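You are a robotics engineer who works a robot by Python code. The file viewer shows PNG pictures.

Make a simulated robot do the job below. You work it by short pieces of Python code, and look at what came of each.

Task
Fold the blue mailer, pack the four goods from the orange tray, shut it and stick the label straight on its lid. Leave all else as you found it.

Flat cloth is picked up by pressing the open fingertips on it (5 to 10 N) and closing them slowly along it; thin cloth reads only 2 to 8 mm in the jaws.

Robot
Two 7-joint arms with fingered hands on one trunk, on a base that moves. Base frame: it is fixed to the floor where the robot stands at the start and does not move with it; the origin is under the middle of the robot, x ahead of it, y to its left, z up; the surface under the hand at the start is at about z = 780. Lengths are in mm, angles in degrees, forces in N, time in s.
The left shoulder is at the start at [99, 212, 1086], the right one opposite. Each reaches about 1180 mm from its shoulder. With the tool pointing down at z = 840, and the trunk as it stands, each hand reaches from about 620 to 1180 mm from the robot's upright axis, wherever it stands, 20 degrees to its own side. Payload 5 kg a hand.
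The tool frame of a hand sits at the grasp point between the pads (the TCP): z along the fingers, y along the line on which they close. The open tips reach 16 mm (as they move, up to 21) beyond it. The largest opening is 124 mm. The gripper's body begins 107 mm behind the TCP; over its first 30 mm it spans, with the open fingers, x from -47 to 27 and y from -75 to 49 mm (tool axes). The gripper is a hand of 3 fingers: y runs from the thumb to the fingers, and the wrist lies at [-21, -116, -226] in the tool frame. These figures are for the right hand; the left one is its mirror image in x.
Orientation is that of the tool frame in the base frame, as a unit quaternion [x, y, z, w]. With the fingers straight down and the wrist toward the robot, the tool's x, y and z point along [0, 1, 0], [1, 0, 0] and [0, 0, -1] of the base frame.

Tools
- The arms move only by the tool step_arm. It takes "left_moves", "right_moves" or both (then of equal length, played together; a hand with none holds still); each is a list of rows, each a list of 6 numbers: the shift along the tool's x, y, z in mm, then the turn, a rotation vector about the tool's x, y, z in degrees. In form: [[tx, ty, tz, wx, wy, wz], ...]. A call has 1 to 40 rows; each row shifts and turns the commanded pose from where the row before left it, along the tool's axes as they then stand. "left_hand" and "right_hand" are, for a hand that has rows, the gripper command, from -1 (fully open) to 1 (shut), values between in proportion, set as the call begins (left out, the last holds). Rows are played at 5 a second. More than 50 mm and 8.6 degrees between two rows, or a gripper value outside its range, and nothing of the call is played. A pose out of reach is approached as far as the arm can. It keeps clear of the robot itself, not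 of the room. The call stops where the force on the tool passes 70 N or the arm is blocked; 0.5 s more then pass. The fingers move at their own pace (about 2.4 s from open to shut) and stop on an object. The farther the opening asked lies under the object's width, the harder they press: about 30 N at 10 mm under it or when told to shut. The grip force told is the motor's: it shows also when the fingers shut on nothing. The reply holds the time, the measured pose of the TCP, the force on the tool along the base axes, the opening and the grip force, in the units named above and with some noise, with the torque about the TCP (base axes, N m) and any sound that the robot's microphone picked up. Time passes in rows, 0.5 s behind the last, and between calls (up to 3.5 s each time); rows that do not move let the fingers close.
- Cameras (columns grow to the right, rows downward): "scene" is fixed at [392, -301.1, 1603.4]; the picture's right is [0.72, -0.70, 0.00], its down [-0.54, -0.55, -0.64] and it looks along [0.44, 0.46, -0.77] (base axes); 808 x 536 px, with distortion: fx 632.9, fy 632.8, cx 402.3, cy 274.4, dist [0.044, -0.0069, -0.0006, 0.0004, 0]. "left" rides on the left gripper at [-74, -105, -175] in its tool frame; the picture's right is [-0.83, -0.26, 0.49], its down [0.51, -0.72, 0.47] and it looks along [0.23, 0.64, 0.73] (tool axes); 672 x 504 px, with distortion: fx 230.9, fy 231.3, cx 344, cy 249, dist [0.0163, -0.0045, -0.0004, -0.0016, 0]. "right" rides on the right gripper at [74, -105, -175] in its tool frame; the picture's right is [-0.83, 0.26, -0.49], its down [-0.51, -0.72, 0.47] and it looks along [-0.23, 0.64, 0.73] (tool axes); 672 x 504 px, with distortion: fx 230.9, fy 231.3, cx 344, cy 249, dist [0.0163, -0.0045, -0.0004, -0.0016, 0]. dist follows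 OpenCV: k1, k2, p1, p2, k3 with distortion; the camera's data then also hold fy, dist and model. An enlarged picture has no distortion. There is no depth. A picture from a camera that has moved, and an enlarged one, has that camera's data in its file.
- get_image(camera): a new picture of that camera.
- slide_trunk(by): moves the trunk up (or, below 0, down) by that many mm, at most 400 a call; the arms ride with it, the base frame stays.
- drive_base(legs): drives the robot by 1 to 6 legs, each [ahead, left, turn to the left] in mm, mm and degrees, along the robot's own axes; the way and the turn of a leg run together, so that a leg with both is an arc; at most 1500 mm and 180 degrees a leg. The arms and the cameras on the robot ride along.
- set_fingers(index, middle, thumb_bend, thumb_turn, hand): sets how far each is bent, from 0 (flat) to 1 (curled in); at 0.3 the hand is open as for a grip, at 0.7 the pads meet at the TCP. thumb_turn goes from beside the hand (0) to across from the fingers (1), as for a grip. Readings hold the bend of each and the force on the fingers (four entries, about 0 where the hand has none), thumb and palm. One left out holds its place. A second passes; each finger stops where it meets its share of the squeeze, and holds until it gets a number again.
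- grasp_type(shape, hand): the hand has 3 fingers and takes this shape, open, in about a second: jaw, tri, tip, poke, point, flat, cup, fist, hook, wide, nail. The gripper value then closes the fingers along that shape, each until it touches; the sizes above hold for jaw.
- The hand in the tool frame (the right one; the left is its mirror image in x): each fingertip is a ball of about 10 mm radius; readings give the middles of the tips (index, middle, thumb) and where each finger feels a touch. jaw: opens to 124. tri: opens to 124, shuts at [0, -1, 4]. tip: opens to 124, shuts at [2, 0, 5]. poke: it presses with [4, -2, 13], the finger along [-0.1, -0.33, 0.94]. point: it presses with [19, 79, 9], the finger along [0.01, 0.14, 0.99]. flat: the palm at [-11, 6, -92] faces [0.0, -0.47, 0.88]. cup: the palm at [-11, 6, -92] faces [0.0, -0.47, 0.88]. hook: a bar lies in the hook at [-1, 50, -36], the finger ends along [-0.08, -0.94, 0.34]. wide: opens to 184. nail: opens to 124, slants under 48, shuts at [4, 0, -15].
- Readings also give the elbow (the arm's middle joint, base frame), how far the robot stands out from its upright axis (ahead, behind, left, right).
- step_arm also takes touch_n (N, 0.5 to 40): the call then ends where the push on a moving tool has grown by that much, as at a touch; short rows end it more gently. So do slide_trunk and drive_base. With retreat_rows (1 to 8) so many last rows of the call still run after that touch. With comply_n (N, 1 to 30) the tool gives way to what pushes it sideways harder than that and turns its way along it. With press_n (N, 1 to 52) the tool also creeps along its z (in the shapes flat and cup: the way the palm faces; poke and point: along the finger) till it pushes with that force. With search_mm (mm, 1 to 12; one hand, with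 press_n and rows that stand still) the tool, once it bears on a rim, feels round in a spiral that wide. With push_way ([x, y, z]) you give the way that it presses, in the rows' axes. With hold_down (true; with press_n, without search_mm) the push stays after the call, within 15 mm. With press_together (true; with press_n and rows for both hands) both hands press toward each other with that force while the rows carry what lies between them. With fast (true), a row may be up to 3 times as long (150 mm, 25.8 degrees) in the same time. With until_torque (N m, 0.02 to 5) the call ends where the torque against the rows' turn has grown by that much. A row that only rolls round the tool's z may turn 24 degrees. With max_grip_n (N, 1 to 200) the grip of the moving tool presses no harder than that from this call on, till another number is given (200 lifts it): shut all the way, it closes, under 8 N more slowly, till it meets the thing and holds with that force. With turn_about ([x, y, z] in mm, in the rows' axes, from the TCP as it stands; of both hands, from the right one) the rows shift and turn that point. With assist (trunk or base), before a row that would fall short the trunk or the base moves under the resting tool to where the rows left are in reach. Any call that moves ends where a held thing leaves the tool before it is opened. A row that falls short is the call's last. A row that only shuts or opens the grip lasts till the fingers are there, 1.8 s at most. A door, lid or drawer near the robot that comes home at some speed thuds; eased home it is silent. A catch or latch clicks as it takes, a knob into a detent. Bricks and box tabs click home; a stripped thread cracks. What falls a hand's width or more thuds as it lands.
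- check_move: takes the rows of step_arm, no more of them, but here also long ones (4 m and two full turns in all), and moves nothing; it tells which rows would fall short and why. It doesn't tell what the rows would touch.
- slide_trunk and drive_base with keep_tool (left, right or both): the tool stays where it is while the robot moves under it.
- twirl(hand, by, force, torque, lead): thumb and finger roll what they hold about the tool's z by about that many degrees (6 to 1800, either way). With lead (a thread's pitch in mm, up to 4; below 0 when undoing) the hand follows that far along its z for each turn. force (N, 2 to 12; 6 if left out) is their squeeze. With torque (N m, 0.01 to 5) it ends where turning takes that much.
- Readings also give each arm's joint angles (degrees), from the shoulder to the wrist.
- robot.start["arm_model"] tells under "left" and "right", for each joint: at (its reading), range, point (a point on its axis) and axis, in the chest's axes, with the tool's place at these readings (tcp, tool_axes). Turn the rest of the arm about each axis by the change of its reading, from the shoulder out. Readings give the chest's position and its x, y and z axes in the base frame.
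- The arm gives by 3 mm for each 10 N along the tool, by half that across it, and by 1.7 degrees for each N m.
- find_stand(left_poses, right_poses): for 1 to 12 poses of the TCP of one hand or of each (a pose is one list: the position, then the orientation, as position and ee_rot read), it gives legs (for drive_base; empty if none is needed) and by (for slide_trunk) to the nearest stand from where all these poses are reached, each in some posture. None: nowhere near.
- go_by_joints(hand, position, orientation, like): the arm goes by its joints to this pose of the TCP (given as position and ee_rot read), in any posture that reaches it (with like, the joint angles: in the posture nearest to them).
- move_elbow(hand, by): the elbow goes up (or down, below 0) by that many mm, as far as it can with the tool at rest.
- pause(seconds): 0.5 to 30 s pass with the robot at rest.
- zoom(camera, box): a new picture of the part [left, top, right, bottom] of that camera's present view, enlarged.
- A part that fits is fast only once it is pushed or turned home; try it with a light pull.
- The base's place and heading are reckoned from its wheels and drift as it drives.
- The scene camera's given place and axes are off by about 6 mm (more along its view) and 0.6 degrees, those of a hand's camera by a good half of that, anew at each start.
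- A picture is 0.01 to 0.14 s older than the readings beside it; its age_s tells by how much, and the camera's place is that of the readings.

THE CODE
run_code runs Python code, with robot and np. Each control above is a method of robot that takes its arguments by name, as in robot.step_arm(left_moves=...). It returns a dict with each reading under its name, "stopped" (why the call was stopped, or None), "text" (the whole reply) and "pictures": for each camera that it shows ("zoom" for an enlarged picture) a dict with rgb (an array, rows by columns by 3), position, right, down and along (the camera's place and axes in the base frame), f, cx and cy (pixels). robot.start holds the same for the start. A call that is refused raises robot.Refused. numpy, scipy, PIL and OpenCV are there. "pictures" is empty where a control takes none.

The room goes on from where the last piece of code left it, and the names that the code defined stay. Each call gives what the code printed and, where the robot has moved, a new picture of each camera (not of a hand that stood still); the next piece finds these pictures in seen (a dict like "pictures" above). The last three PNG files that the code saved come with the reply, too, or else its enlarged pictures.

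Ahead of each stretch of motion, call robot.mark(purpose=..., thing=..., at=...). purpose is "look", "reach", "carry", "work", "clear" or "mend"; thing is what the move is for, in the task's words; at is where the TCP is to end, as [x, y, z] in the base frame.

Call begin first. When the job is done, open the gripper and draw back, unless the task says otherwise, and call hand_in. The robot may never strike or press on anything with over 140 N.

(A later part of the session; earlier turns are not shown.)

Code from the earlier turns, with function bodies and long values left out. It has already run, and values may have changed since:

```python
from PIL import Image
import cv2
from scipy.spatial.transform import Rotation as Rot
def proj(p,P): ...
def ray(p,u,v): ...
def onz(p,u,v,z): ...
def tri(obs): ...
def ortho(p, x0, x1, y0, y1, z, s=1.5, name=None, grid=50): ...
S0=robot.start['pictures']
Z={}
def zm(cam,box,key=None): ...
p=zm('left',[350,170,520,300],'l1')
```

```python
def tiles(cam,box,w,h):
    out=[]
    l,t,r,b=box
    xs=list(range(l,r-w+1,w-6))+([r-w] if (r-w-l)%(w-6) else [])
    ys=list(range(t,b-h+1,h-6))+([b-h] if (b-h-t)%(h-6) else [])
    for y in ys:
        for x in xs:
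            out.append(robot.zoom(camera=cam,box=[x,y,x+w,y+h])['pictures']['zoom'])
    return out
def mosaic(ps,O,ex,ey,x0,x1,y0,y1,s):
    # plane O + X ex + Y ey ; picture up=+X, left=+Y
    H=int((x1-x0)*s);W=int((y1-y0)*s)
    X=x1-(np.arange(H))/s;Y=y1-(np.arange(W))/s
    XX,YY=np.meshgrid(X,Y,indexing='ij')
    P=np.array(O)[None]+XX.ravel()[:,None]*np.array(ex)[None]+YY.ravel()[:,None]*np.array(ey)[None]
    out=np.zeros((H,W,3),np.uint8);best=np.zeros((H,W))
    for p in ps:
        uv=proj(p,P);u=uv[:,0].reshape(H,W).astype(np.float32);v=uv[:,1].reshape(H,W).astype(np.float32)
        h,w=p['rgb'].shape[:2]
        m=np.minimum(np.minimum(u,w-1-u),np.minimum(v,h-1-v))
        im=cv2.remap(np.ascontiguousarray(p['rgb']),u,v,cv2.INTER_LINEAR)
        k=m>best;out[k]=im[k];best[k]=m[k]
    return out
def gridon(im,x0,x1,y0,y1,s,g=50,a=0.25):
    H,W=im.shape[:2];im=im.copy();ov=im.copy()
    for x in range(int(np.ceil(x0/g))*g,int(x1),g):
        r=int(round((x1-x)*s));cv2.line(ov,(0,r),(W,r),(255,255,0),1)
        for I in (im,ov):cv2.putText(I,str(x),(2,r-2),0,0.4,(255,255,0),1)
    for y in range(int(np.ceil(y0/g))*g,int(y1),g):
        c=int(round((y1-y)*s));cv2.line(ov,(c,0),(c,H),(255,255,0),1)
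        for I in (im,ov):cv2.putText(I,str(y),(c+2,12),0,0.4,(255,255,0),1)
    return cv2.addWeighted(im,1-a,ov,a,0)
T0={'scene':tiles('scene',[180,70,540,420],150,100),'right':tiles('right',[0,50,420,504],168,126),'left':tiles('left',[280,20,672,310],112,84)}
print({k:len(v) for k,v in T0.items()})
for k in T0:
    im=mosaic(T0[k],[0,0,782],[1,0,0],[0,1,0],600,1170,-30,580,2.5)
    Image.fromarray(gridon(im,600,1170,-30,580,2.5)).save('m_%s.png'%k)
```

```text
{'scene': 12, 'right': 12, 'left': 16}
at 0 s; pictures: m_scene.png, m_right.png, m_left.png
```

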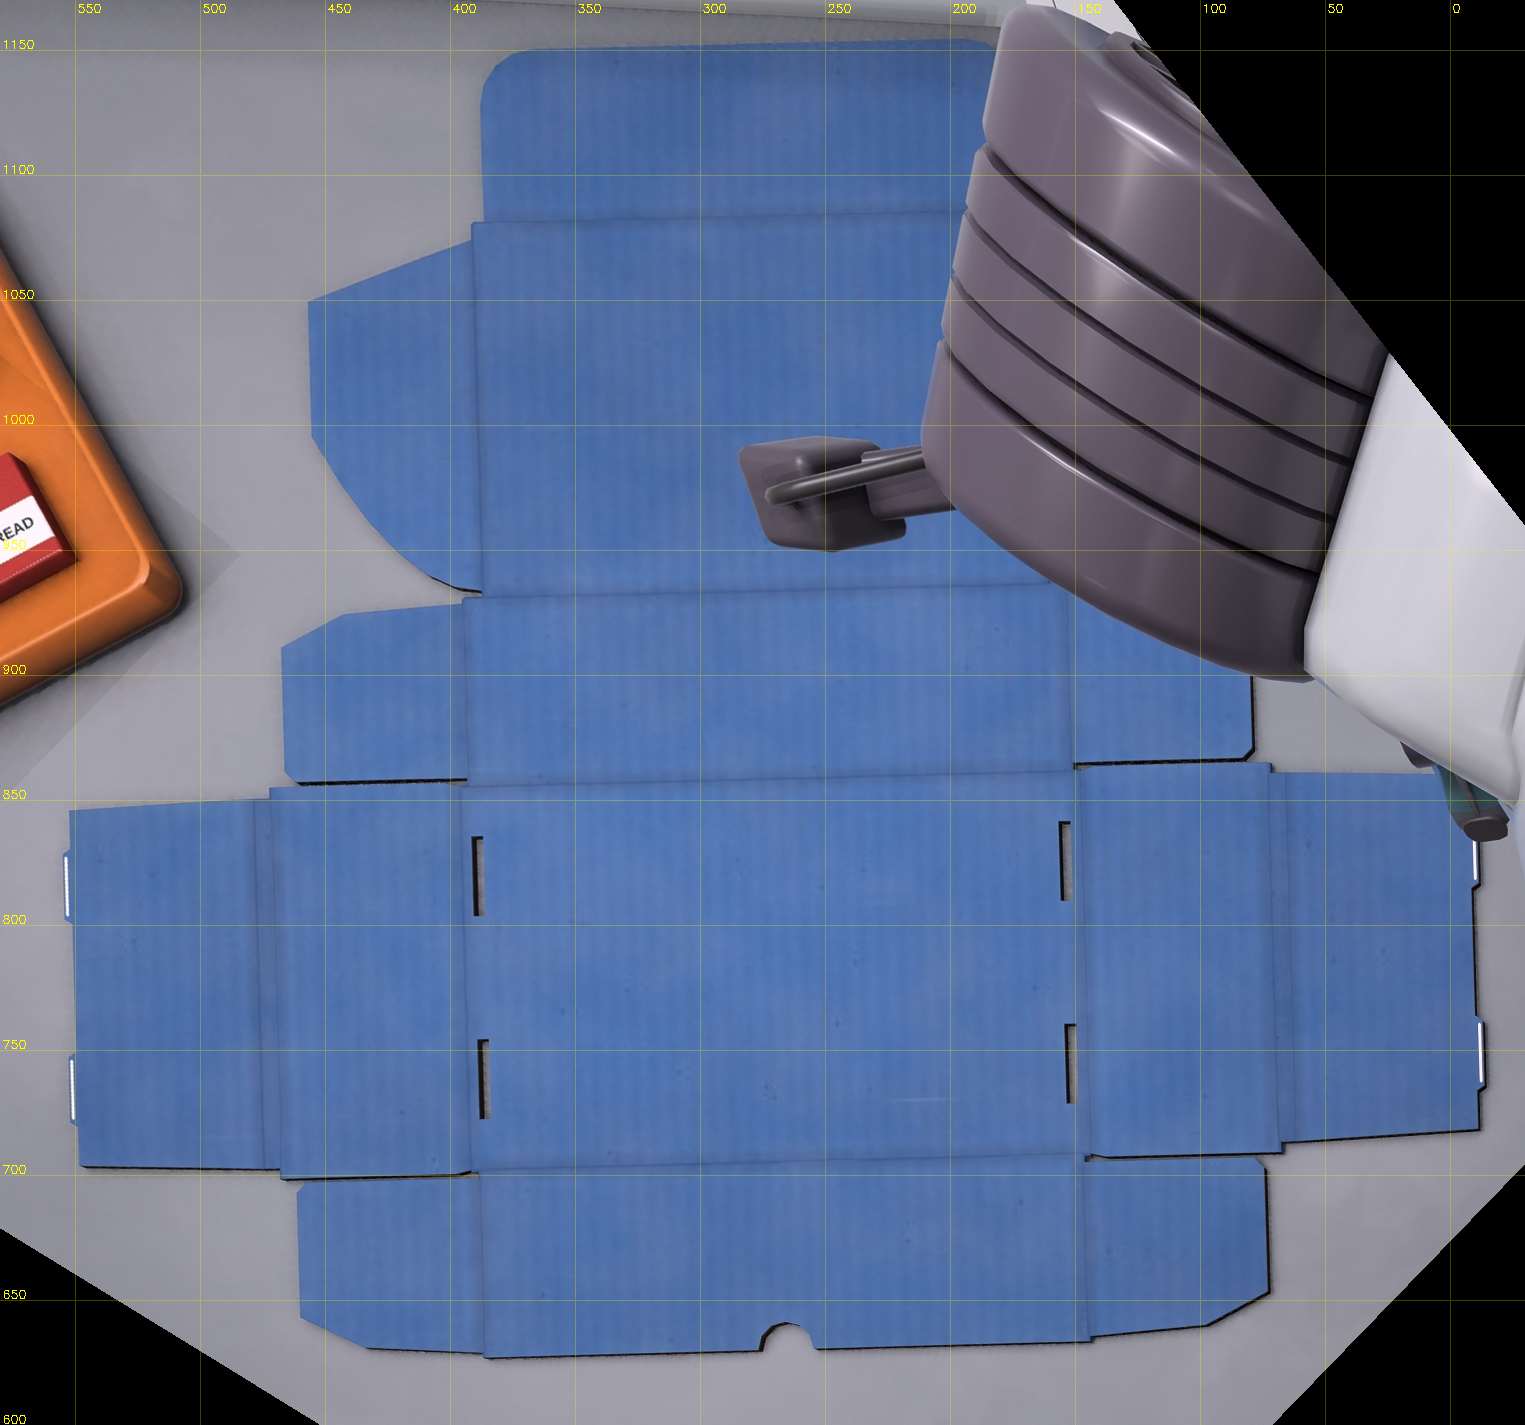

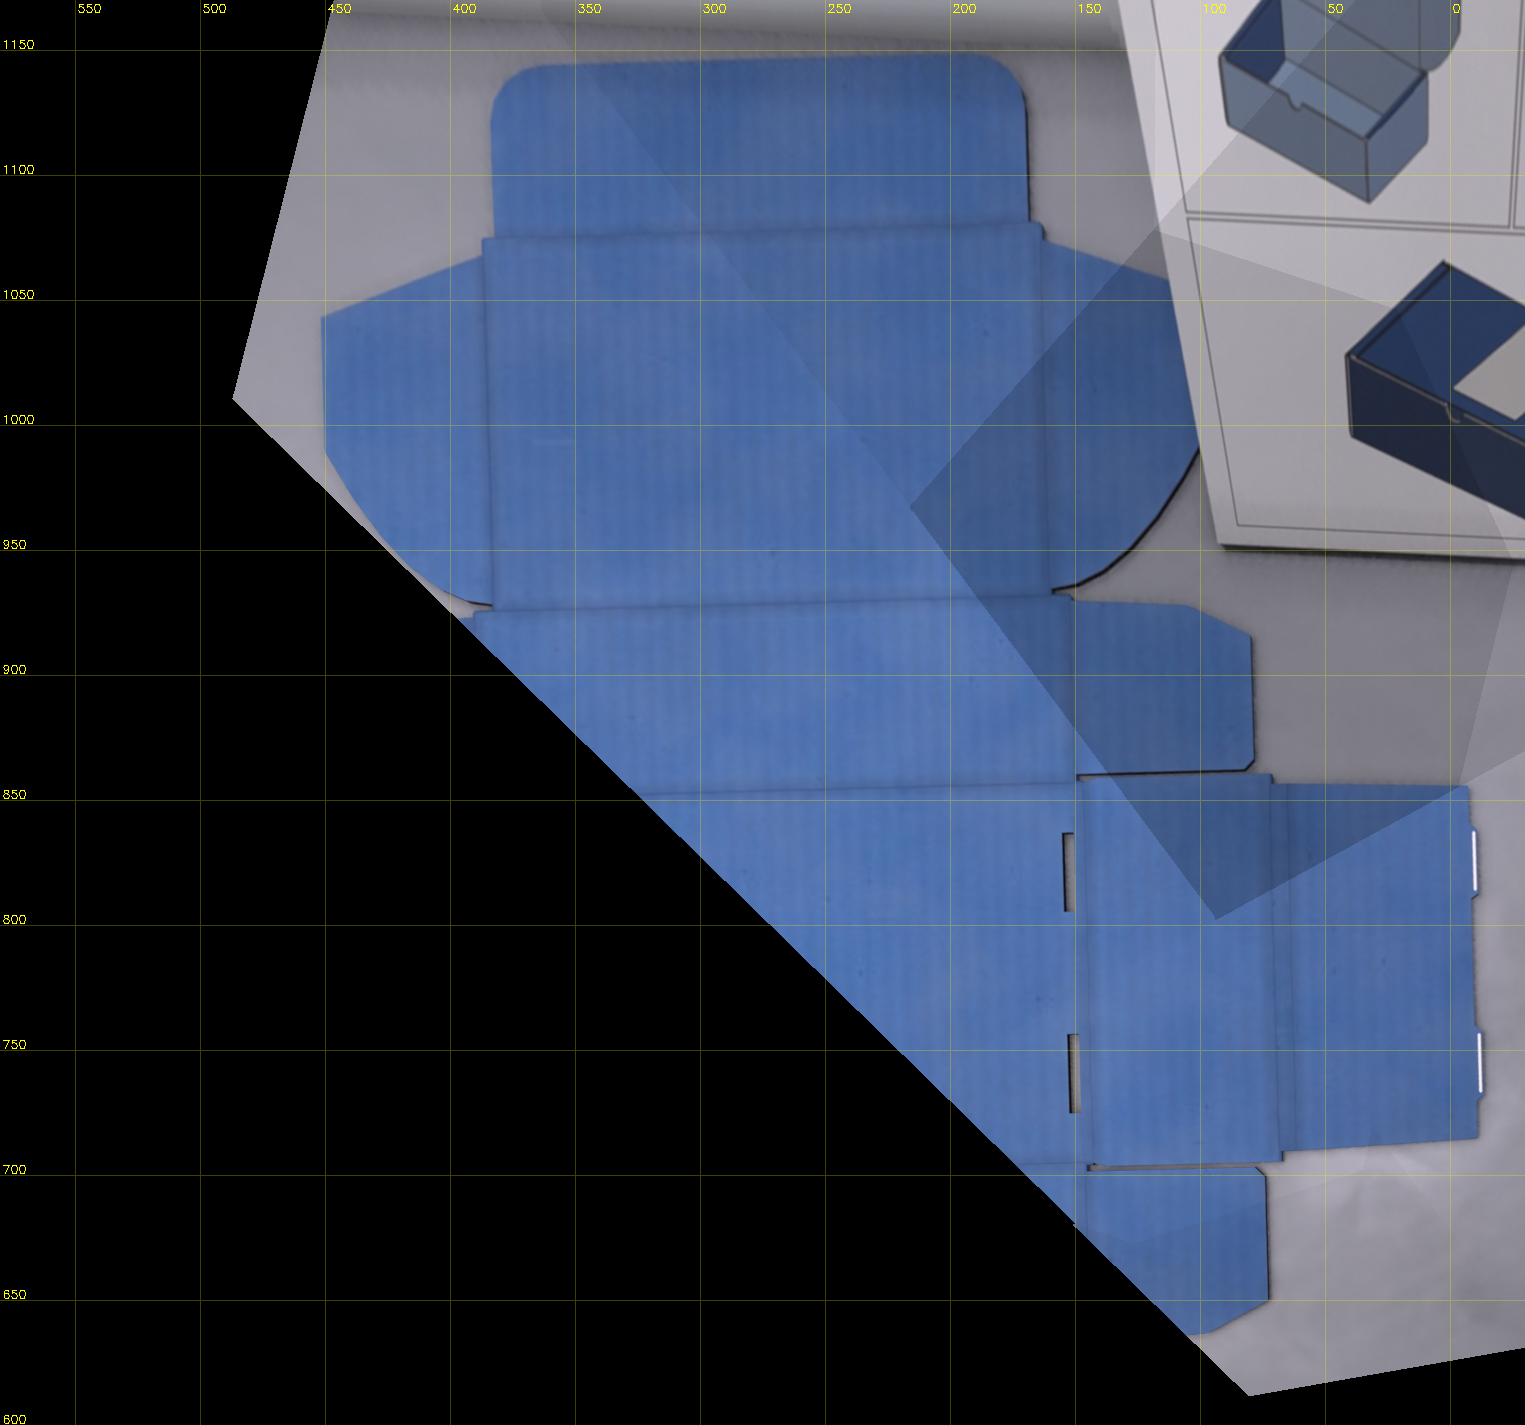

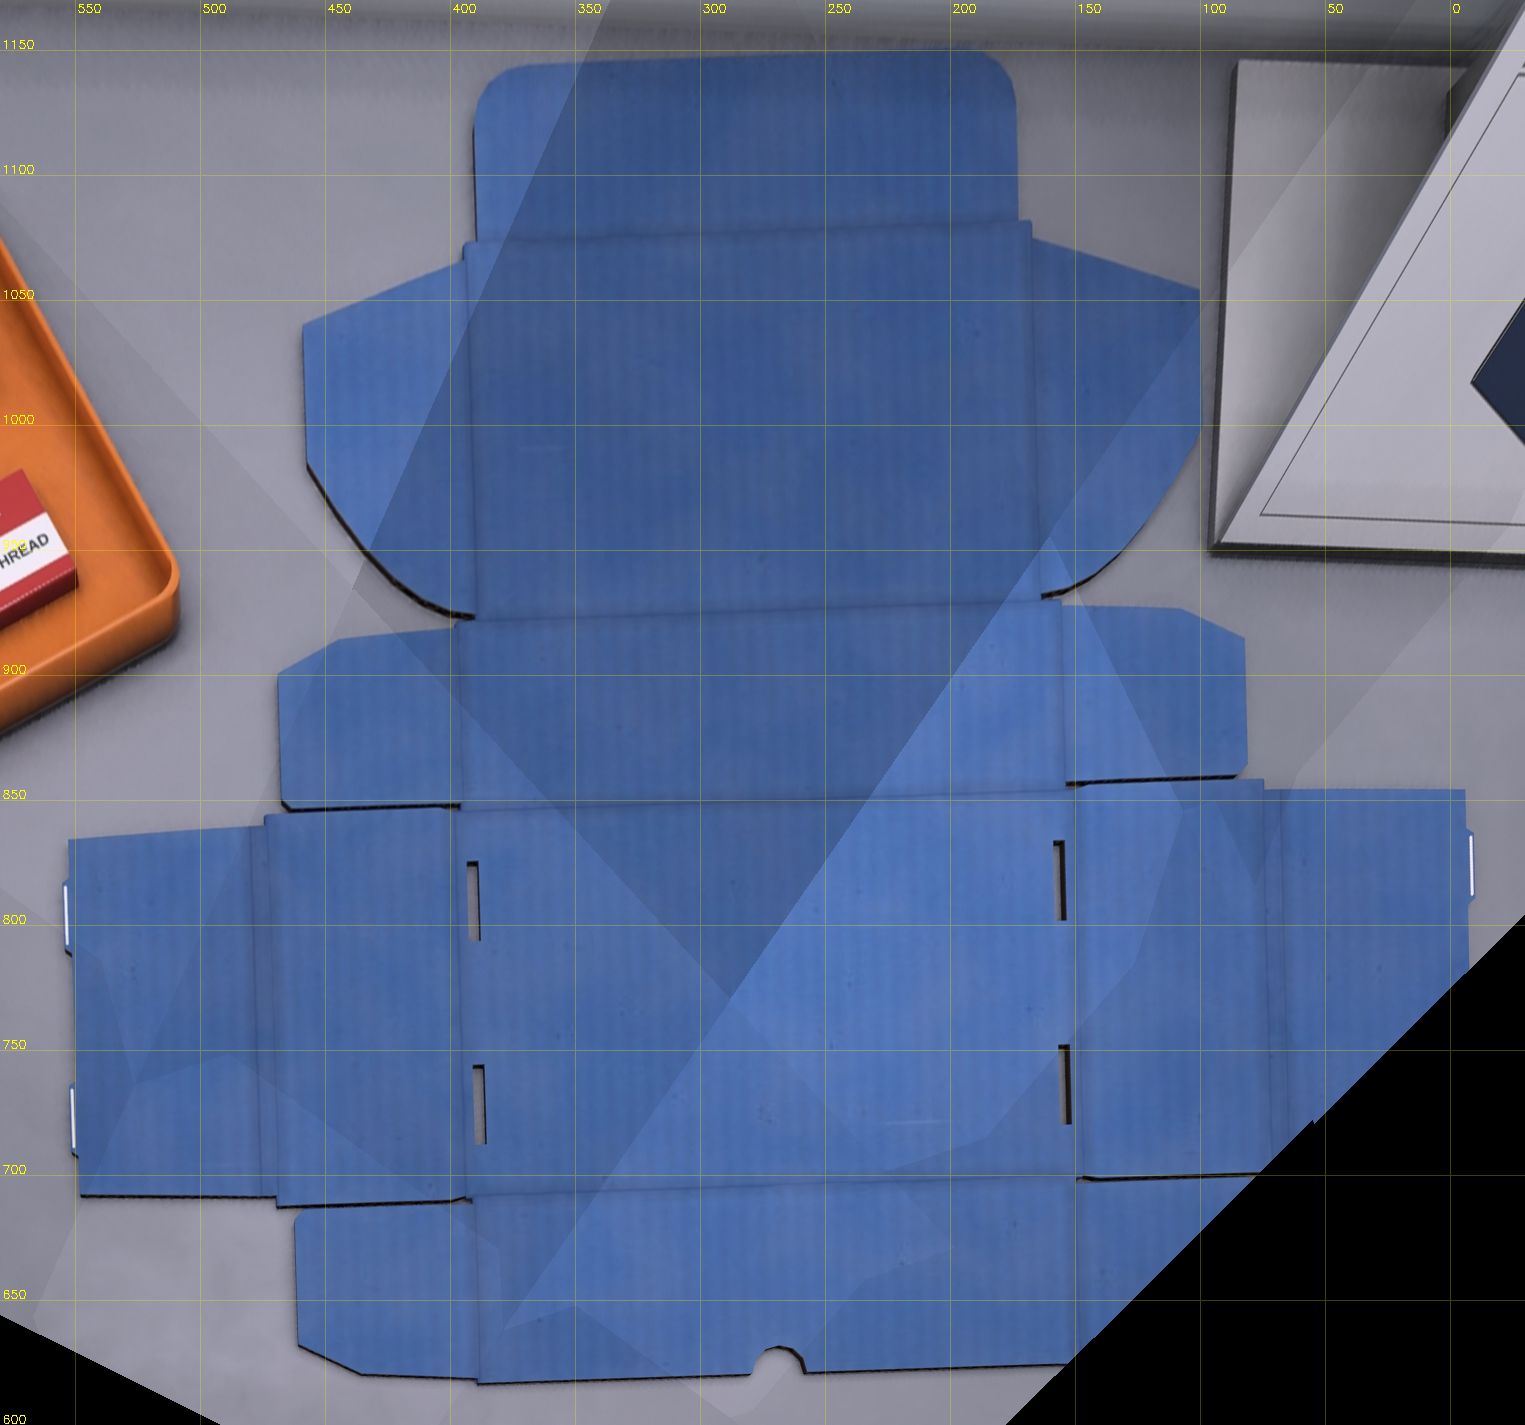

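```python
p=zm('scene',[0,30,200,180],'h1')
p=zm('left',[280,190,392,274],'h2')
p=zm('left',[300,335,412,419],'h3')
print(onz(S0['scene'],30,215,0),onz(S0['scene'],100,195,0),onz(S0['scene'],60,205,0))
```

```text
[ 564.14526096 1754.42911086    0.        ] [ 787.0754658  1682.27738164    0.        ] [6.61117693e+02 1.73109885e+03 2.27373675e-13]
at 0 s; pictures: 057_zoom.png, 058_zoom.png, 059_zoom.png
```

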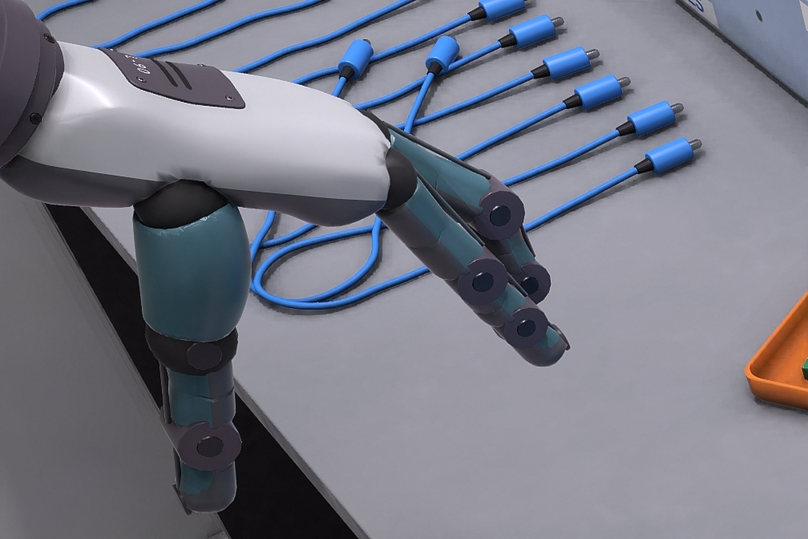

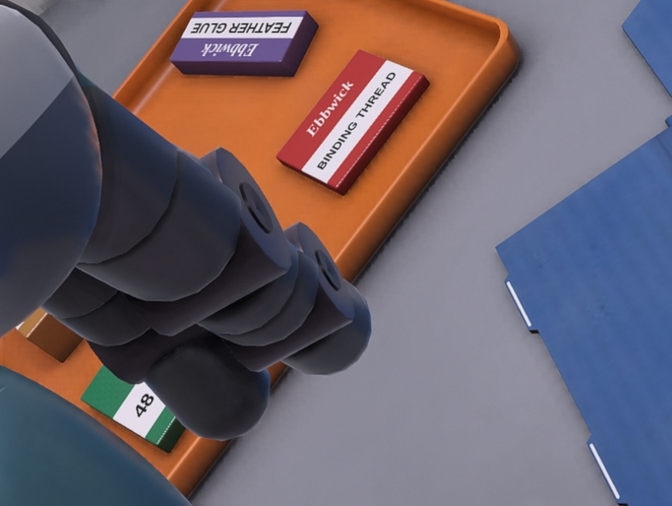

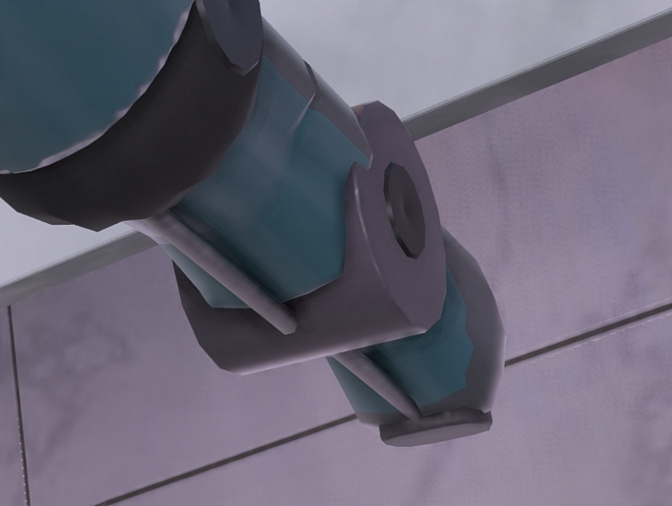

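```python
from scipy.optimize import least_squares
AM=robot.start['arm_model']
def Rz(a): return Rot.from_euler('z',a,degrees=True).as_matrix()
def Ry(a): return Rot.from_euler('y',a,degrees=True).as_matrix()
def Rx(a): return Rot.from_euler('x',a,degrees=True).as_matrix()
R0=np.array([[0,1,0],[1,0,0],[0,0,-1]],float).T
def ori(psi,theta=0,roll=0):
    # psi: heading of tool y; theta>0: tool z tips forward (thumb lower); roll about heading axis
    return Rz(psi)@Rx(roll)@Ry(-theta)@R0
def fk(side,q):
    m=AM[side];Rm=np.eye(3);t=np.zeros(3);pts=[]
    for i in range(7):
        a=np.array(m['axis'][i]);a=a/np.linalg.norm(a);p=np.array(m['point'][i])
        pts.append(Rm@p+t)
        Ri=Rot.from_rotvec(a*np.radians(q[i]-m['at'][i])).as_matrix()
        t=t+Rm@(p-Ri@p);Rm=Rm@Ri
    return Rm@np.array(m['tcp'])+t,Rm@np.array(m['tool_axes']).T,pts
def chest(r): return np.array(r['chest position']),np.array(r['chest axes']).T
def ik(side,P,Rt,cp,cR,q0,w=0.02):
    Pl=cR.T@(np.array(P)-cp);Rl=cR.T@Rt
    rg=np.array(AM[side]['range']);mid=rg.mean(1);half=(rg[:,1]-rg[:,0])/2
    def f(q):
        p,R,_=fk(side,q)
        return np.r_[p-Pl,Rot.from_matrix(R@Rl.T).as_rotvec()*300,((q-mid)/half)**4*2.0,(q-q0)*w*0.1]
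    s=least_squares(f,np.clip(q0,rg[:,0]+1,rg[:,1]-1),bounds=(rg[:,0],rg[:,1]))
    p,R,pts=fk(side,s.x)
    return s.x,np.linalg.norm(s.fun[:6]),cR@pts[3]+cp
cp,cR=chest(robot.start)
np.set_printoptions(suppress=True,precision=1,linewidth=160)
qL=np.array(AM['left']['at']);qR=np.array(AM['right']['at'])
poses={'left':[('back0',[1040,410,790],ori(20,-12)),('back90',[858,410,985],ori(0,10)),('front0',[660,340,790],ori(0,12)),('front45',[680,340,830],ori(0,40)),('ears',[782,440,815],ori(0,0)),('side0',[780,520,790],ori(-90,12)),('side45',[780,480,880],ori(-90,35)),('side90',[780,350,900],ori(-90,0)),('sidep',[780,390,810],ori(-90,0)),('tray',[1000,760,800],ori(30,0)),('tray2',[1050,640,800],ori(-50,0)),('put',[780,300,800],ori(0,0)),('put2',[780,300,800],ori(-90,0))],
'right':[('hold1',[740,210,795],ori(45,0)),('hold2',[790,200,795],ori(75,0)),('ears',[782,100,815],ori(0,0)),('side0',[786,20,790],ori(90,12)),('side45',[786,60,880],ori(90,35)),('sidep',[786,150,810],ori(90,0)),('label',[620,-230,850],ori(15,60)),('label2',[720,270,860],ori(0,60))]}
for off in ([0,270,0],[80,270,0]):
  print(off)
  for side in poses:
    q=qL if side=='left' else qR
    for n,P,Rt in poses[side]:
        q1,e,el=ik(side,P,Rt,cp+off,cR,q);print(side,n,q1.round(0),round(e,1),el.round(0))
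        if e<2:q=q1
```

```text
[0, 270, 0]
left back0 [118.  16. -77.  46.  58. -76.  50.] 0.0 [ 564.  584. 1027.]
left back90 [125.  44. -76. 105.  52. -79.  61.] 0.0 [ 466.  791. 1087.]
left front0 [114.  46. -92. 134.  28. -87.  90.] 0.0 [ 450.  801. 1011.]
left front45 [ 47.  17. -30. 138. -22. -74.  35.] 0.0 [219. 608. 638.]
left ears [113.  51. -80. 113.  50. -76.  64.] 0.0 [ 422.  831. 1019.]
left side0 [ 94.  50. -52.  83. 113. -78. -67.] 0.0 [389. 831. 929.]
left side45 [ 83.  42. -27.  82. 120. -83. -65.] 0.0 [390. 788. 857.]
left side90 [115.  39. -69.  90. 106. -76. -42.] 0.0 [ 486.  759. 1023.]
left sidep [108.  43. -68.  90. 103. -73. -49.] 0.0 [459. 781. 979.]
left tray [111.  45. -69.  62.  49. -68.  49.] 0.0 [ 453.  796. 1003.]
left tray2 [119.  19. -41.   9.  77. -73. -68.] 6.9 [ 559.  617. 1054.]
left put [119.  36. -89. 109.  48. -80.  77.] 0.0 [ 504.  734. 1035.]
left put2 [108.  35. -69.  89.  99. -71. -42.] 0.0 [493. 729. 966.]
right hold1 [ 127.   47.  -99.  111. -108.   47. -153.] 0.0 [ 453. -266. 1085.]
right hold2 [ 159.   28. -147.  108.  -90.    6. -172.] 83.9 [ 480. -146. 1294.]
right ears [ 123.   51.  -92.  113. -128.   71. -112.] 0.0 [ 425. -292. 1066.]
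right side0 [ 146.   41. -147.   76. -164.  -58. -118.] 73.3 [ 461. -242. 1182.]
right side45 [ 149.   47. -140.   81. -164.  -63. -113.] 0.0 [ 426. -275. 1194.]
right sidep [ 152.   31. -147.   89. -164.  -38. -111.] 93.2 [ 489. -172. 1243.]
right label [ 160.  117. -142.  121. -122.  -17. -172.] 0.1 [ -48. -379.  954.]
right label2 [  41.   12.  -12.  130. -164.   36. -172.] 138.4 [176. -30. 620.]
[80, 270, 0]
left back0 [119.  28. -84.  70.  61. -79.  64.] 0.0 [ 616.  674. 1037.]
left back90 [128.  50. -79. 118.  53. -82.  68.] 0.0 [ 516.  823. 1101.]
left front0 [118.  46. -99. 144.  26. -94.  99.] 0.0 [ 533.  801. 1030.]
left front45 [ 37.  12. -31. 144. -30. -72.  29.] 20.8 [219. 564. 615.]
left ears [116.  56. -84. 125.  49. -78.  72.] 0.0 [ 471.  859. 1035.]
left side0 [ 85.  57. -46.  98. 113. -75. -62.] 0.0 [407. 871. 921.]
left side45 [ 72.  46. -20.  97. 120. -80. -60.] 0.0 [408. 818. 830.]
left side90 [113.  45. -67. 104. 104. -74. -34.] 0.0 [ 532.  800. 1016.]
left sidep [105.  49. -68. 104. 102. -70. -42.] 0.0 [498. 823. 976.]
left tray [110.  56. -72.  80.  50. -71.  57.] 0.0 [ 468.  858. 1013.]
left tray2 [108.  40. -57.  53.  92. -70. -45.] 0.0 [552. 766. 982.]
left put [121.  39. -93. 121.  47. -83.  86.] 0.0 [ 573.  754. 1051.]
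left put2 [106.  41. -70. 103.  96. -68. -34.] 0.0 [543. 770. 963.]
right hold1 [ 124.   52.  -97.  123. -116.   52. -145.] 0.0 [ 504. -294. 1071.]
right hold2 [ 161.   31. -147.  116.  -91.    8. -172.] 58.3 [ 538. -174. 1303.]
right ears [ 122.   56.  -91.  125. -130.   76. -106.] 0.0 [ 473. -320. 1062.]
right side0 [ 148.   49. -147.   90. -164.  -50. -122.] 100.2 [ 495. -290. 1181.]
right side45 [ 157.   53. -147.   95. -164.  -57. -116.] 2.4 [ 453. -313. 1216.]
right sidep [ 162.   37. -147.  121. -106.   10. -172.] 117.4 [ 516. -213. 1292.]
right label [ 147.  125. -133.  126. -132.  -21. -163.] 0.0 [ -46. -350.  974.]
right label2 [  32.   12.  -10.  140. -164.   38. -172.] 145.2 [181. -35. 615.]
at 0 s; pictures: none, as the robot has not moved
```

```python
for off in ([0,270,0],[50,270,0]):
    q=np.array([115.1,34.4,-62,104.4,52.3,-95.5,58.2])
    print(off,fk('right',q)[0])
    for n,P,Rt in poses['right']:
        q1,e,el=ik('right',P,Rt,cp+off,cR,q);print(n,q1.round(0),round(e,1),el.round(0))
        if e<2:q=q1
p=zm('scene',[430,440,570,536],'lab1')
p=zm('right',[270,425,430,504],'lab2')
p=zm('scene',[590,310,740,440],'sheet')
```

```text
[0, 270, 0] [667.2 -73.8 328.6]
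hold1 [105.  45. -71. 111.  66. -63.  19.] 0.0 [ 438. -259.  965.]
hold2 [105.  40. -68.  93.  91. -66. -29.] 0.0 [ 466. -224.  960.]
ears [114.  51. -81. 113.  50. -75.  65.] 0.0 [ 422. -291. 1023.]
side0 [ 95.  50. -52.  82. 113. -78. -67.] 0.0 [ 393. -287.  930.]
side45 [ 84.  41. -28.  81. 120. -83. -65.] 0.0 [ 394. -245.  860.]
sidep [107.  42. -68.  88. 103. -74. -49.] 0.0 [ 461. -237.  977.]
label [ 67. 104. -73. 121.  89.  49.  -8.] 0.0 [  67. -414. 1160.]
label2 [  60.   25.  -52.  129.  133.   68. -117.] 0.0 [ 302. -120.  689.]
[50, 270, 0] [667.2 -73.8 328.6]
hold1 [104.  49. -72. 119.  63. -64.  25.] 0.0 [ 471. -278.  969.]
hold2 [104.  44. -68. 102.  90. -65. -23.] 0.0 [ 494. -250.  960.]
ears [115.  54. -82. 121.  49. -77.  69.] 0.0 [ 452. -309. 1029.]
side0 [ 89.  54. -49.  91. 113. -76. -64.] 0.0 [ 405. -314.  924.]
side45 [ 77.  44. -23.  90. 120. -82. -62.] 0.0 [ 405. -265.  841.]
sidep [106.  46. -67.  98. 102. -72. -45.] 0.0 [ 486. -264.  974.]
label [ 66. 108. -78. 124.  87.  55.  -8.] 0.0 [  98. -407. 1191.]
label2 [  56.   26.  -54.  134.  130.   71. -119.] 0.0 [ 322. -121.  676.]
at 0 s; pictures: 060_zoom.png, 061_zoom.png, 062_zoom.png
```

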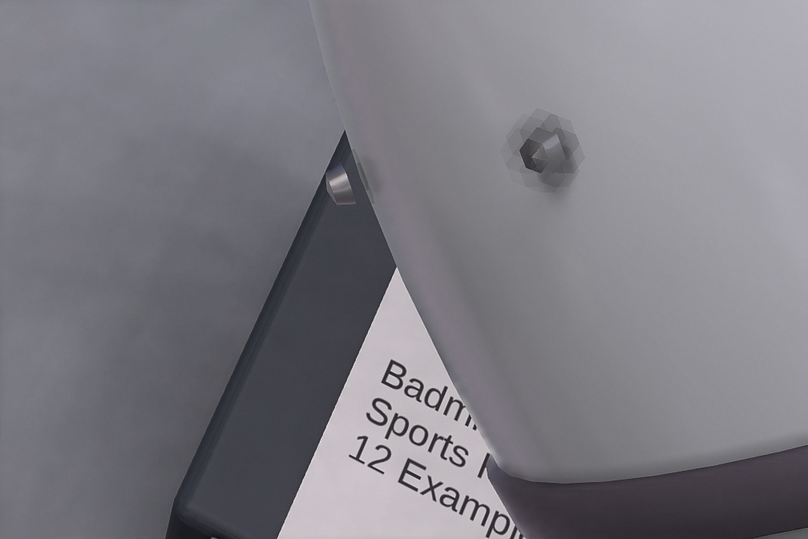

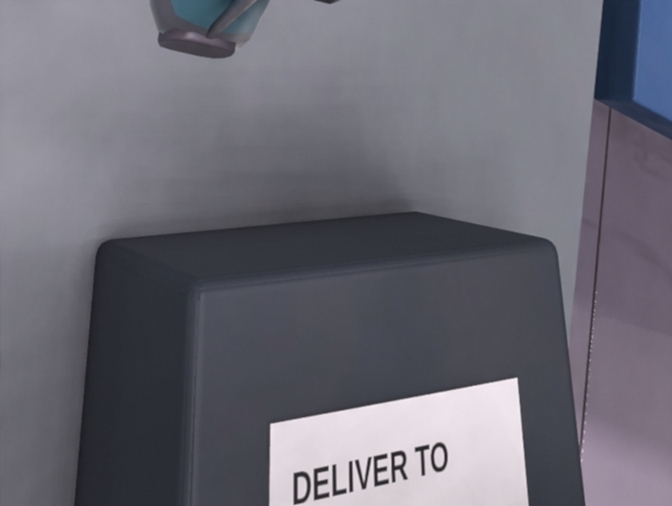

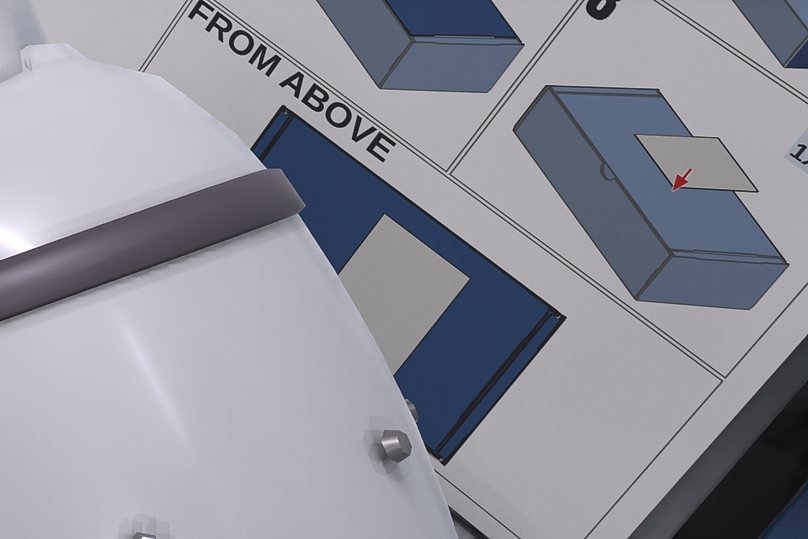

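```python
robot.mark(purpose='reach',thing='blue mailer',at=[816,196,970])
r=robot.drive_base(legs=[[0,272,0]])
print(r['text'])
last=r
```

```text
clock: 2.8
left_position: [579.2, 831.7, 997.9]
left_ee_rot: [0.707, 0.707, -0.001, 0.001]
left_contact_force: [0.0, 0.4, -0.4]
left_ft_torque: [-0.05, 0.0, 0.01]
left_opening: 123.7
left_finger_force: 0.1
left_shape: jaw
left_bend: [0.3, 0.3, 0.3, 0.97]
left_finger forces: [0.0, 0.0, 0.1, 0.0, 0.1, 0.0]
left_fingertips: [[-8.7, 71.1, 4.6], [15.4, 70.7, 4.9], [-0.3, -71.7, 2.3]]
left_joint angles: [38.3, 69.8, 33.2, 118.1, 74.0, -94.8, 16.1]
left_elbow: [134.7, 940.3, 940.2]
right_position: [815.4, 201.6, 970.6]
right_ee_rot: [0.707, 0.707, -0.001, 0.001]
right_contact_force: [-0.2, -0.1, 0.1]
right_ft_torque: [0.0, -0.03, -0.01]
right_opening: 123.9
right_finger_force: 0.1
right_shape: jaw
right_bend: [0.3, 0.3, 0.3, 0.97]
right_finger forces: [0.0, 0.0, 0.1, 0.1, 0.0, 0.0]
right_fingertips: [[9.4, 70.5, 3.9], [-16.1, 72.1, 5.3], [-0.8, -72.3, 1.7]]
right_joint angles: [115.1, 34.4, -62.1, 104.4, -127.7, 95.6, -121.8]
right_elbow: [506.5, -180.4, 1024.6]
trunk travel left (down, up): [-275.0, 288.0]
robot x, y, heading: [0.7, 274.9, 0.0]
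stands out: [911.0, 297.0, 753.0, 545.0]
chest position: [82.6, 274.3, 1098.0]
chest axes: [[0.8074, 0.0006, -0.59], [-0.0015, 1.0, -0.0011], [0.59, 0.0017, 0.8074]]
at 3 s; pictures: scene, right, left
```

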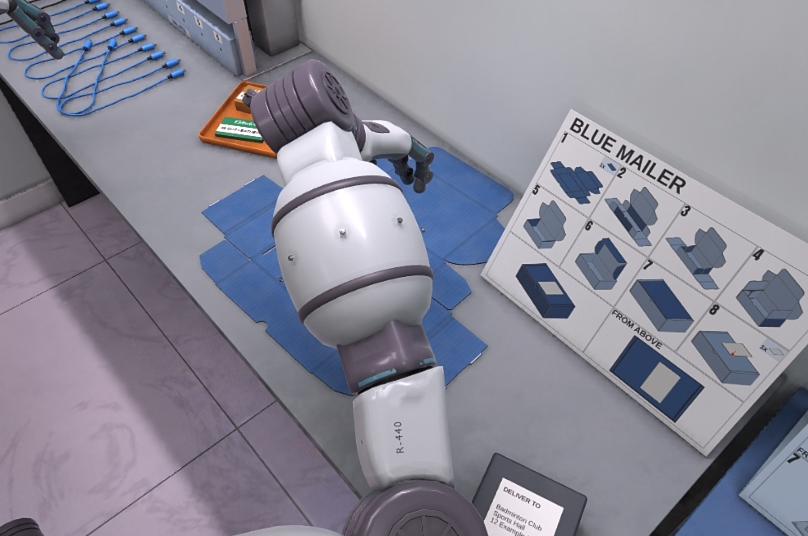

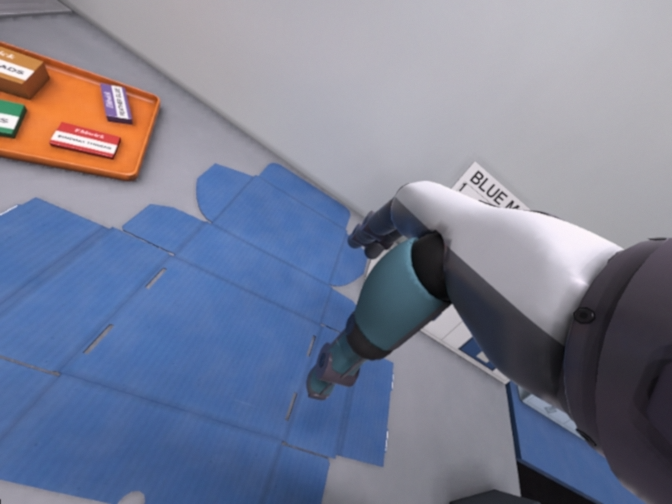

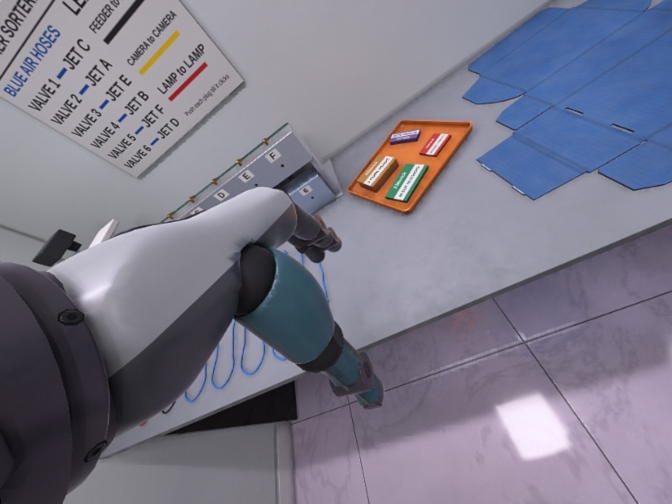

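```python
r1=last
T1={'scene':tiles('scene',[390,120,540,420],150,100),'right':tiles('right',[0,30,420,504],112,84),'left':tiles('left',[336,0,672,220],112,84)}
T1['sheet']=tiles('scene',[470,100,808,460],150,100)
T1['label']=tiles('scene',[455,436,605,536],150,100)
# rectify the sheet
c=[(571,109),(808,241),(707,455),(481,275)]
p=zm('scene',[590,310,740,440],'sheet')
p=zm('scene',[500,185,660,330],'sheet2')
p=zm('scene',[455,436,605,536],'lab')
```

```text
at 3 s; pictures: 118_zoom.png, 119_zoom.png, 120_zoom.png
```

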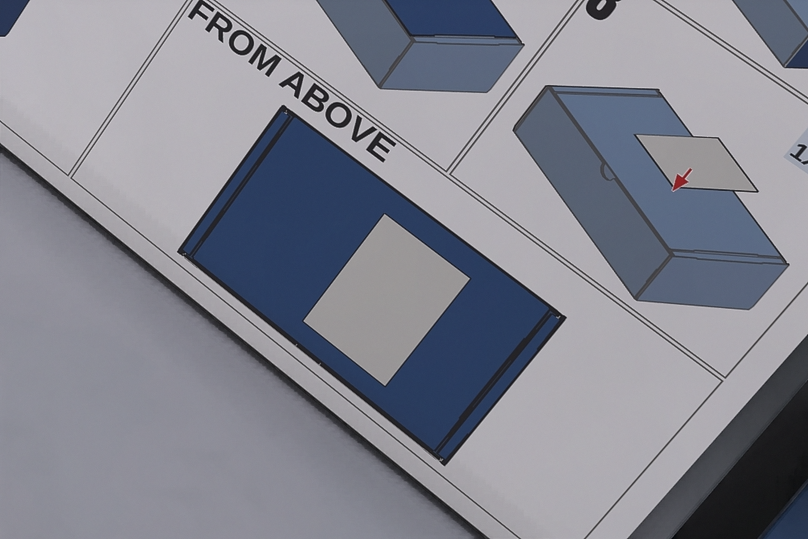

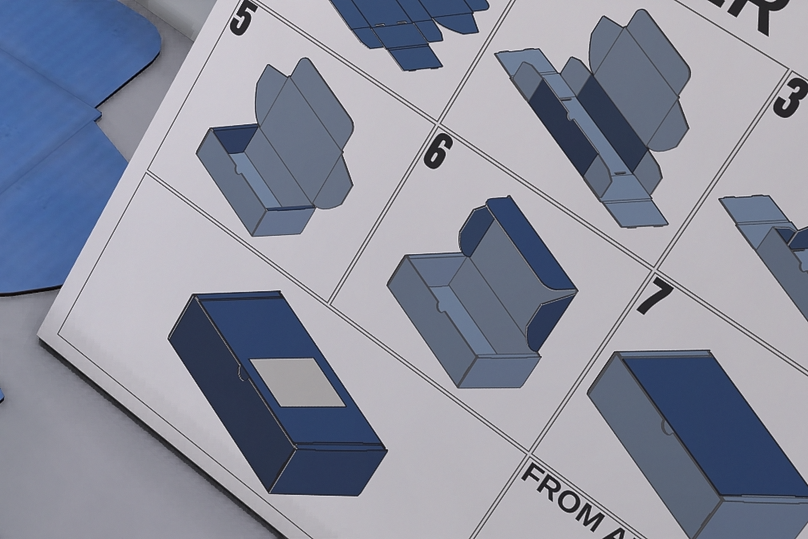

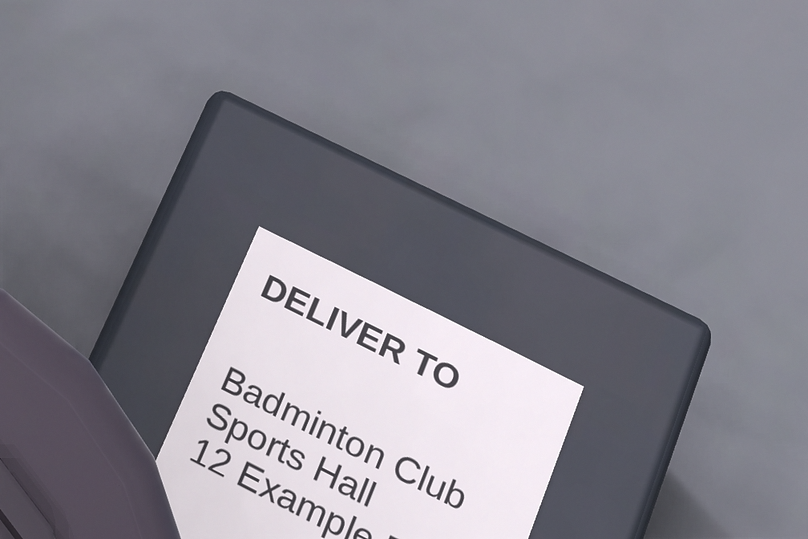

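```python
Hh=cv2.getPerspectiveTransform(np.float32([[283,105],[566,317],[445,464],[177,251]]),np.float32([[-126,78],[126,78],[126,-78],[-126,-78]]))
print('label on sheet',cv2.perspectiveTransform(np.float32([[[385,213],[470,279],[386,386],[303,320]]]),Hh))
# features from the scene mosaic (col,row)
F=[(484,1357),(367,1348),(300,1317),(297,1192),(280,1178),(80,1165),(69,811),(270,788),(281,648),(343,615),(308,302),(472,223),(481,1080),(478,876),(1070,1063),(1065,860),(790,1323),(1091,1338),(1207,1324),(1267,1292),(1283,1150),(1478,1129),(1271,763),(1250,750),(500,70),(70,885),(72,1090),(1481,1052)]
FP=np.array([[1170-r_/2.5,580-c_/2.5] for c_,r_ in F])
def bluemask(im):
    f=im.astype(float);return np.clip((f[...,2]-f[...,0]-20)/30,0,1).astype(np.float32)
def patch(ps,xy,half,s=4,z=782):
    return mosaic(ps,[0,0,z],[1,0,0],[0,1,0],xy[0]-half,xy[0]+half,xy[1]-half,xy[1]+half,s)
TPL=[]
for i,xy in enumerate(FP):
    h=20 if i in (12,13,14,15,16,24,25,26,27) else 12
    TPL.append((h,bluemask(patch(T0['scene'],xy,h))))
def match(ps,guess=(0,0),srch=16,thr=0.93):
    out={}
    for i,xy in enumerate(FP):
        h,t=TPL[i];c=xy+guess
        im=patch(ps,c,h+srch)
        if (im.sum(2)==0).mean()>0.25: continue
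        m=cv2.matchTemplate(bluemask(im),t,cv2.TM_SQDIFF)
        k=np.unravel_index(m.argmin(),m.shape)
        rel=m[k]/(t.size*t.var())
        if rel<(0.45 if i in(12,13,14,15) else 1-thr) and 0<k[0]<m.shape[0]-1 and 0<k[1]<m.shape[1]-1:
            out[i]=np.array([c[0]+srch-k[0]/4,c[1]+srch-k[1]/4,782])
    return out
views=[]
for nm,ps,era in (('right',T0['right'],0),('left',T0['left'],0),('right',T1['right'],1),('left',T1['left'],1)):
    o=match(ps);views.append((nm,ps[0],era,o));print(nm,era,{i:tuple(np.round(v[:2]-FP[i],1)) for i,v in o.items()})
```

```text
label on sheet [[[-18.1  57.2]
  [ 58.3  56. ]
  [ 58.9 -57.2]
  [-18.2 -56.8]]]
right 0 {10: (np.float64(-6.2), np.float64(-5.2)), 11: (np.float64(-6.2), np.float64(-4.2)), 14: (np.float64(-4.0), np.float64(-1.0)), 15: (np.float64(-4.5), np.float64(-1.2)), 19: (np.float64(-3.8), np.float64(-0.2)), 20: (np.float64(-3.8), np.float64(-0.2)), 21: (np.float64(-4.0), np.float64(0.2)), 22: (np.float64(-4.8), np.float64(-0.8)), 23: (np.float64(-4.8), np.float64(-0.8)), 24: (np.float64(-6.2), np.float64(-4.0)), 27: (np.float64(-4.0), np.float64(0.2))}
left 0 {0: (np.float64(-10.0), np.float64(2.2)), 1: (np.float64(-10.2), np.float64(1.2)), 2: (np.float64(-10.5), np.float64(0.8)), 3: (np.float64(-10.8), np.float64(1.0)), 4: (np.float64(-10.8), np.float64(1.0)), 5: (np.float64(-11.2), np.float64(-0.2)), 6: (np.float64(-11.5), np.float64(0.2)), 7: (np.float64(-10.5), np.float64(1.5)), 8: (np.float64(-10.2), np.float64(1.5)), 9: (np.float64(-9.5), np.float64(0.8)), 10: (np.float64(-8.5), np.float64(2.0)), 11: (np.float64(-7.8), np.float64(2.8)), 12: (np.float64(-10.2), np.float64(1.8)), 13: (np.float64(-10.0), np.float64(1.8)), 14: (np.float64(-8.5), np.float64(2.5)), 15: (np.float64(-7.8), np.float64(2.2)), 16: (np.float64(-9.2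), np.float64(2.2)), 22: (np.float64(-6.8), np.float64(1.8)), 23: (np.float64(-6.8), np.float64(1.8)), 24: (np.float64(-6.0), np.float64(2.2)), 25: (np.float64(-11.5), np.float64(0.2)), 26: (np.float64(-11.5), np.float64(-0.2))}
right 1 {6: (np.float64(-6.8), np.float64(-2.8)), 7: (np.float64(-6.8), np.float64(-1.2)), 8: (np.float64(-7.0), np.float64(-1.2)), 9: (np.float64(-7.0), np.float64(-1.0)), 10: (np.float64(-7.8), np.float64(-1.2)), 11: (np.float64(-7.8), np.float64(0.0)), 12: (np.float64(-5.8), np.float64(0.2)), 13: (np.float64(-6.2), np.float64(0.0)), 14: (np.float64(-5.8), np.float64(2.5)), 15: (np.float64(-6.0), np.float64(2.5)), 20: (np.float64(-5.5), np.float64(3.2)), 21: (np.float64(-5.5), np.float64(3.2)), 24: (np.float64(-7.8), np.float64(-0.2)), 27: (np.float64(-5.8), np.float64(3.0))}
left 1 {2: (np.float64(-9.8), np.float64(0.5)), 3: (np.float64(-9.8), np.float64(0.5)), 4: (np.float64(-9.8), np.float64(0.5)), 5: (np.float64(-10.2), np.float64(0.0)), 6: (np.float64(-9.5), np.float64(-0.2)), 7: (np.float64(-9.0), np.float64(-0.2)), 8: (np.float64(-8.2), np.float64(-0.5)), 9: (np.float64(-7.8), np.float64(-1.0)), 10: (np.float64(-6.0), np.float64(-1.2)), 11: (np.float64(-5.2), np.float64(-0.8)), 12: (np.float64(-9.2), np.float64(0.2)), 13: (np.float64(-8.5), np.float64(-0.2)), 24: (np.float64(-3.5), np.float64(-2.0)), 25: (np.float64(-9.8), np.float64(-0.2)), 26: (np.float64(-10.2), np.float64(0.0))}
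at 3 s; pictures: none, as the robot has not moved
```

```python
def camcorr(p,c):
    # c: 3 shift (camera axes), 3 rot (deg, camera axes)
    A=np.stack([p['right'],p['down'],p['along']],1)
    U,_,Vt=np.linalg.svd(A);A=U@Vt
    A2=A@Rot.from_rotvec(np.radians(c[3:6])).as_matrix()
    q=dict(p);q['position']=p['position']+A@c[:3];q['right'],q['down'],q['along']=A2[:,0],A2[:,1],A2[:,2]
    return q
def normuv(p,P):
    P=np.atleast_2d(P)-p['position'];z=P@p['along'];return np.stack([P@p['right']/z,P@p['down']/z],1)
views=[('scene',T0['scene'][0],1,{i:np.r_[FP[i],782] for i in range(len(FP))})]+views
def unpack(x): return {'scene':x[0:6],'left':x[6:12],'right':x[12:18]},x[18:21],x[21],x[22:].reshape(-1,2)
extra=[]  # (cam, picture, true 3D point, u, v)
zprior=[782,3]
def res(x):
    C,od,z,pts=unpack(x);out=[]
    for nm,p,era,o in views:
        idx=list(o);obs=normuv(camcorr(p,np.zeros(6)),np.array([o[i] for i in idx]))
        P=np.c_[pts[idx],np.full(len(idx),z)]
        if era==0: P=P@Rz(od[2]).T+[od[0],od[1],0]
        d=np.linalg.norm(P-p['position'],axis=1)[:,None]
        out.append(((normuv(camcorr(p,C[nm]),P)-obs)*d/0.4).ravel())
    for nm,p,P,u,v in extra:
        out.append((proj(camcorr(p,C[nm]),P)[0]-[u,v])/p['f']*np.linalg.norm(np.array(P)-p['position'])/1.0)
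    out+= [C['scene']/[4,4,6,.4,.4,.4],C['left']/[2,2,3,.25,.25,.25],C['right']/[2,2,3,.25,.25,.25],od/[2,3,.2],[(z-zprior[0])/zprior[1]]]
    return np.concatenate(out)
def ba():
    global CC,ZT,BP,xba
    s=least_squares(res,xba,loss='soft_l1');xba=s.x
    CC,od,ZT,BP=unpack(s.x)
    print({k:np.round(v,2).tolist() for k,v in CC.items()},od,ZT,np.sqrt(np.mean(s.fun**2)))
xba=np.r_[np.zeros(21),782,FP.ravel()]
ba()
print((BP-FP).T)
def cam(p,nm): return camcorr(p,CC[nm])
```

```text
{'scene': [-9.21, -2.1, -6.26, -0.34, 0.05, -0.3], 'left': [-0.06, -1.36, -0.02, -0.38, -0.16, 0.28], 'right': [-0.41, 0.41, -3.26, 0.01, -0.39, -0.24]} [ 0.2  0.4 -0. ] 779.3871870134324 1.382849267870557
[[-10.4 -10.7 -10.6 -10.6 -10.6 -11.  -11.1 -10.6 -10.4 -10.2  -9.5  -9.  -10.4 -10.1  -8.5  -8.   -9.8  -9.2  -8.9  -9.2  -8.3  -7.8  -7.   -7.1  -8.7 -11.
  -11.1  -7.6]
 [  3.4   2.8   2.6   2.8   2.8   2.1   2.9   3.3   3.4   3.    3.5   4.1   3.3   3.3   3.1   3.5   3.4   2.6   2.5   1.8   2.3   1.9   3.5   3.5   4.    2.5
    2.2   1.9]]
at 3 s; pictures: none, as the robot has not moved
```

```python
def quat(R): return Rot.from_matrix(R).as_quat().tolist()
def pose(r,side): return np.array(r[side+'_position'],float),Rot.from_quat(r[side+'_ee_rot']).as_matrix()
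cp,cR=chest(last)
q1,e,el=ik('right',[735,215,870],ori(45,0),cp,cR,np.array([105,45,-71,111,66,-63,19.]));print(q1,e)
q0=np.array(last['right_joint angles'])
for t in np.linspace(0,1,7): print(cR@fk('right',q0+(q1-q0)*t)[0]+cp)
robot.mark(purpose='reach',thing='blue mailer',at=[735,215,870])
try:
    r=robot.go_by_joints(hand='right',position=[735,215,870],orientation=quat(ori(45,0)),like=q1.tolist());last=r
    print(r['text'])
except robot.Refused as ex: print('refused',ex)
```

```text
[112.2  46.  -71.4 112.5  71.6 -66.5  20.8] 0.0009543664838128095
[815.  201.2 968.6]
[ 726.9  353.  1003.3]
[ 686.3  413.3 1135.5]
[ 760.8  378.3 1228.8]
[ 867.8  306.6 1172.8]
[ 872.   250.7 1006.5]
[735. 215. 870.]
clock: 8.8
left_position: [576.8, 829.9, 996.9]
left_ee_rot: [0.707, 0.707, 0.0, 0.0]
left_contact_force: [0.4, 1.0, 0.3]
left_ft_torque: [-0.01, -0.03, 0.03]
left_opening: 123.7
left_finger_force: 0.1
left_shape: jaw
left_bend: [0.3, 0.3, 0.3, 0.97]
left_finger forces: [0.1, 0.0, 0.1, 0.0, 0.0, 0.0]
left_fingertips: [[-8.7, 71.1, 4.6], [15.4, 70.7, 4.9], [-0.3, -71.7, 2.3]]
left_joint angles: [38.2, 69.8, 33.2, 118.1, 73.9, -94.8, 16.0]
left_elbow: [131.0, 940.8, 941.4]
right_position: [735.8, 215.1, 869.7]
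right_ee_rot: [0.383, 0.924, 0.001, 0.0]
right_contact_force: [0.4, -0.4, 1.7]
right_ft_torque: [0.04, -0.01, -0.02]
right_opening: 124.0
right_finger_force: 0.2
right_shape: jaw
right_bend: [0.3, 0.3, 0.3, 0.97]
right_finger forces: [0.1, 0.0, 0.0, 0.1, 0.1, 0.0]
right_fingertips: [[9.4, 70.5, 3.9], [-16.1, 72.1, 5.3], [-0.8, -72.3, 1.7]]
right_joint angles: [109.9, 45.3, -68.6, 112.4, 70.8, -68.1, 20.2]
right_elbow: [447.9, -257.0, 998.6]
trunk travel left (down, up): [-275.0, 288.0]
robot x, y, heading: [0.7, 274.4, 0.0]
stands out: [823.0, 297.0, 751.0, 616.0]
chest position: [82.0, 272.7, 1098.9]
chest axes: [[0.8077, 0.0012, -0.5896], [-0.0015, 1.0, 0.0], [0.5896, 0.0008, 0.8077]]
at 9 s; pictures: scene, right
```

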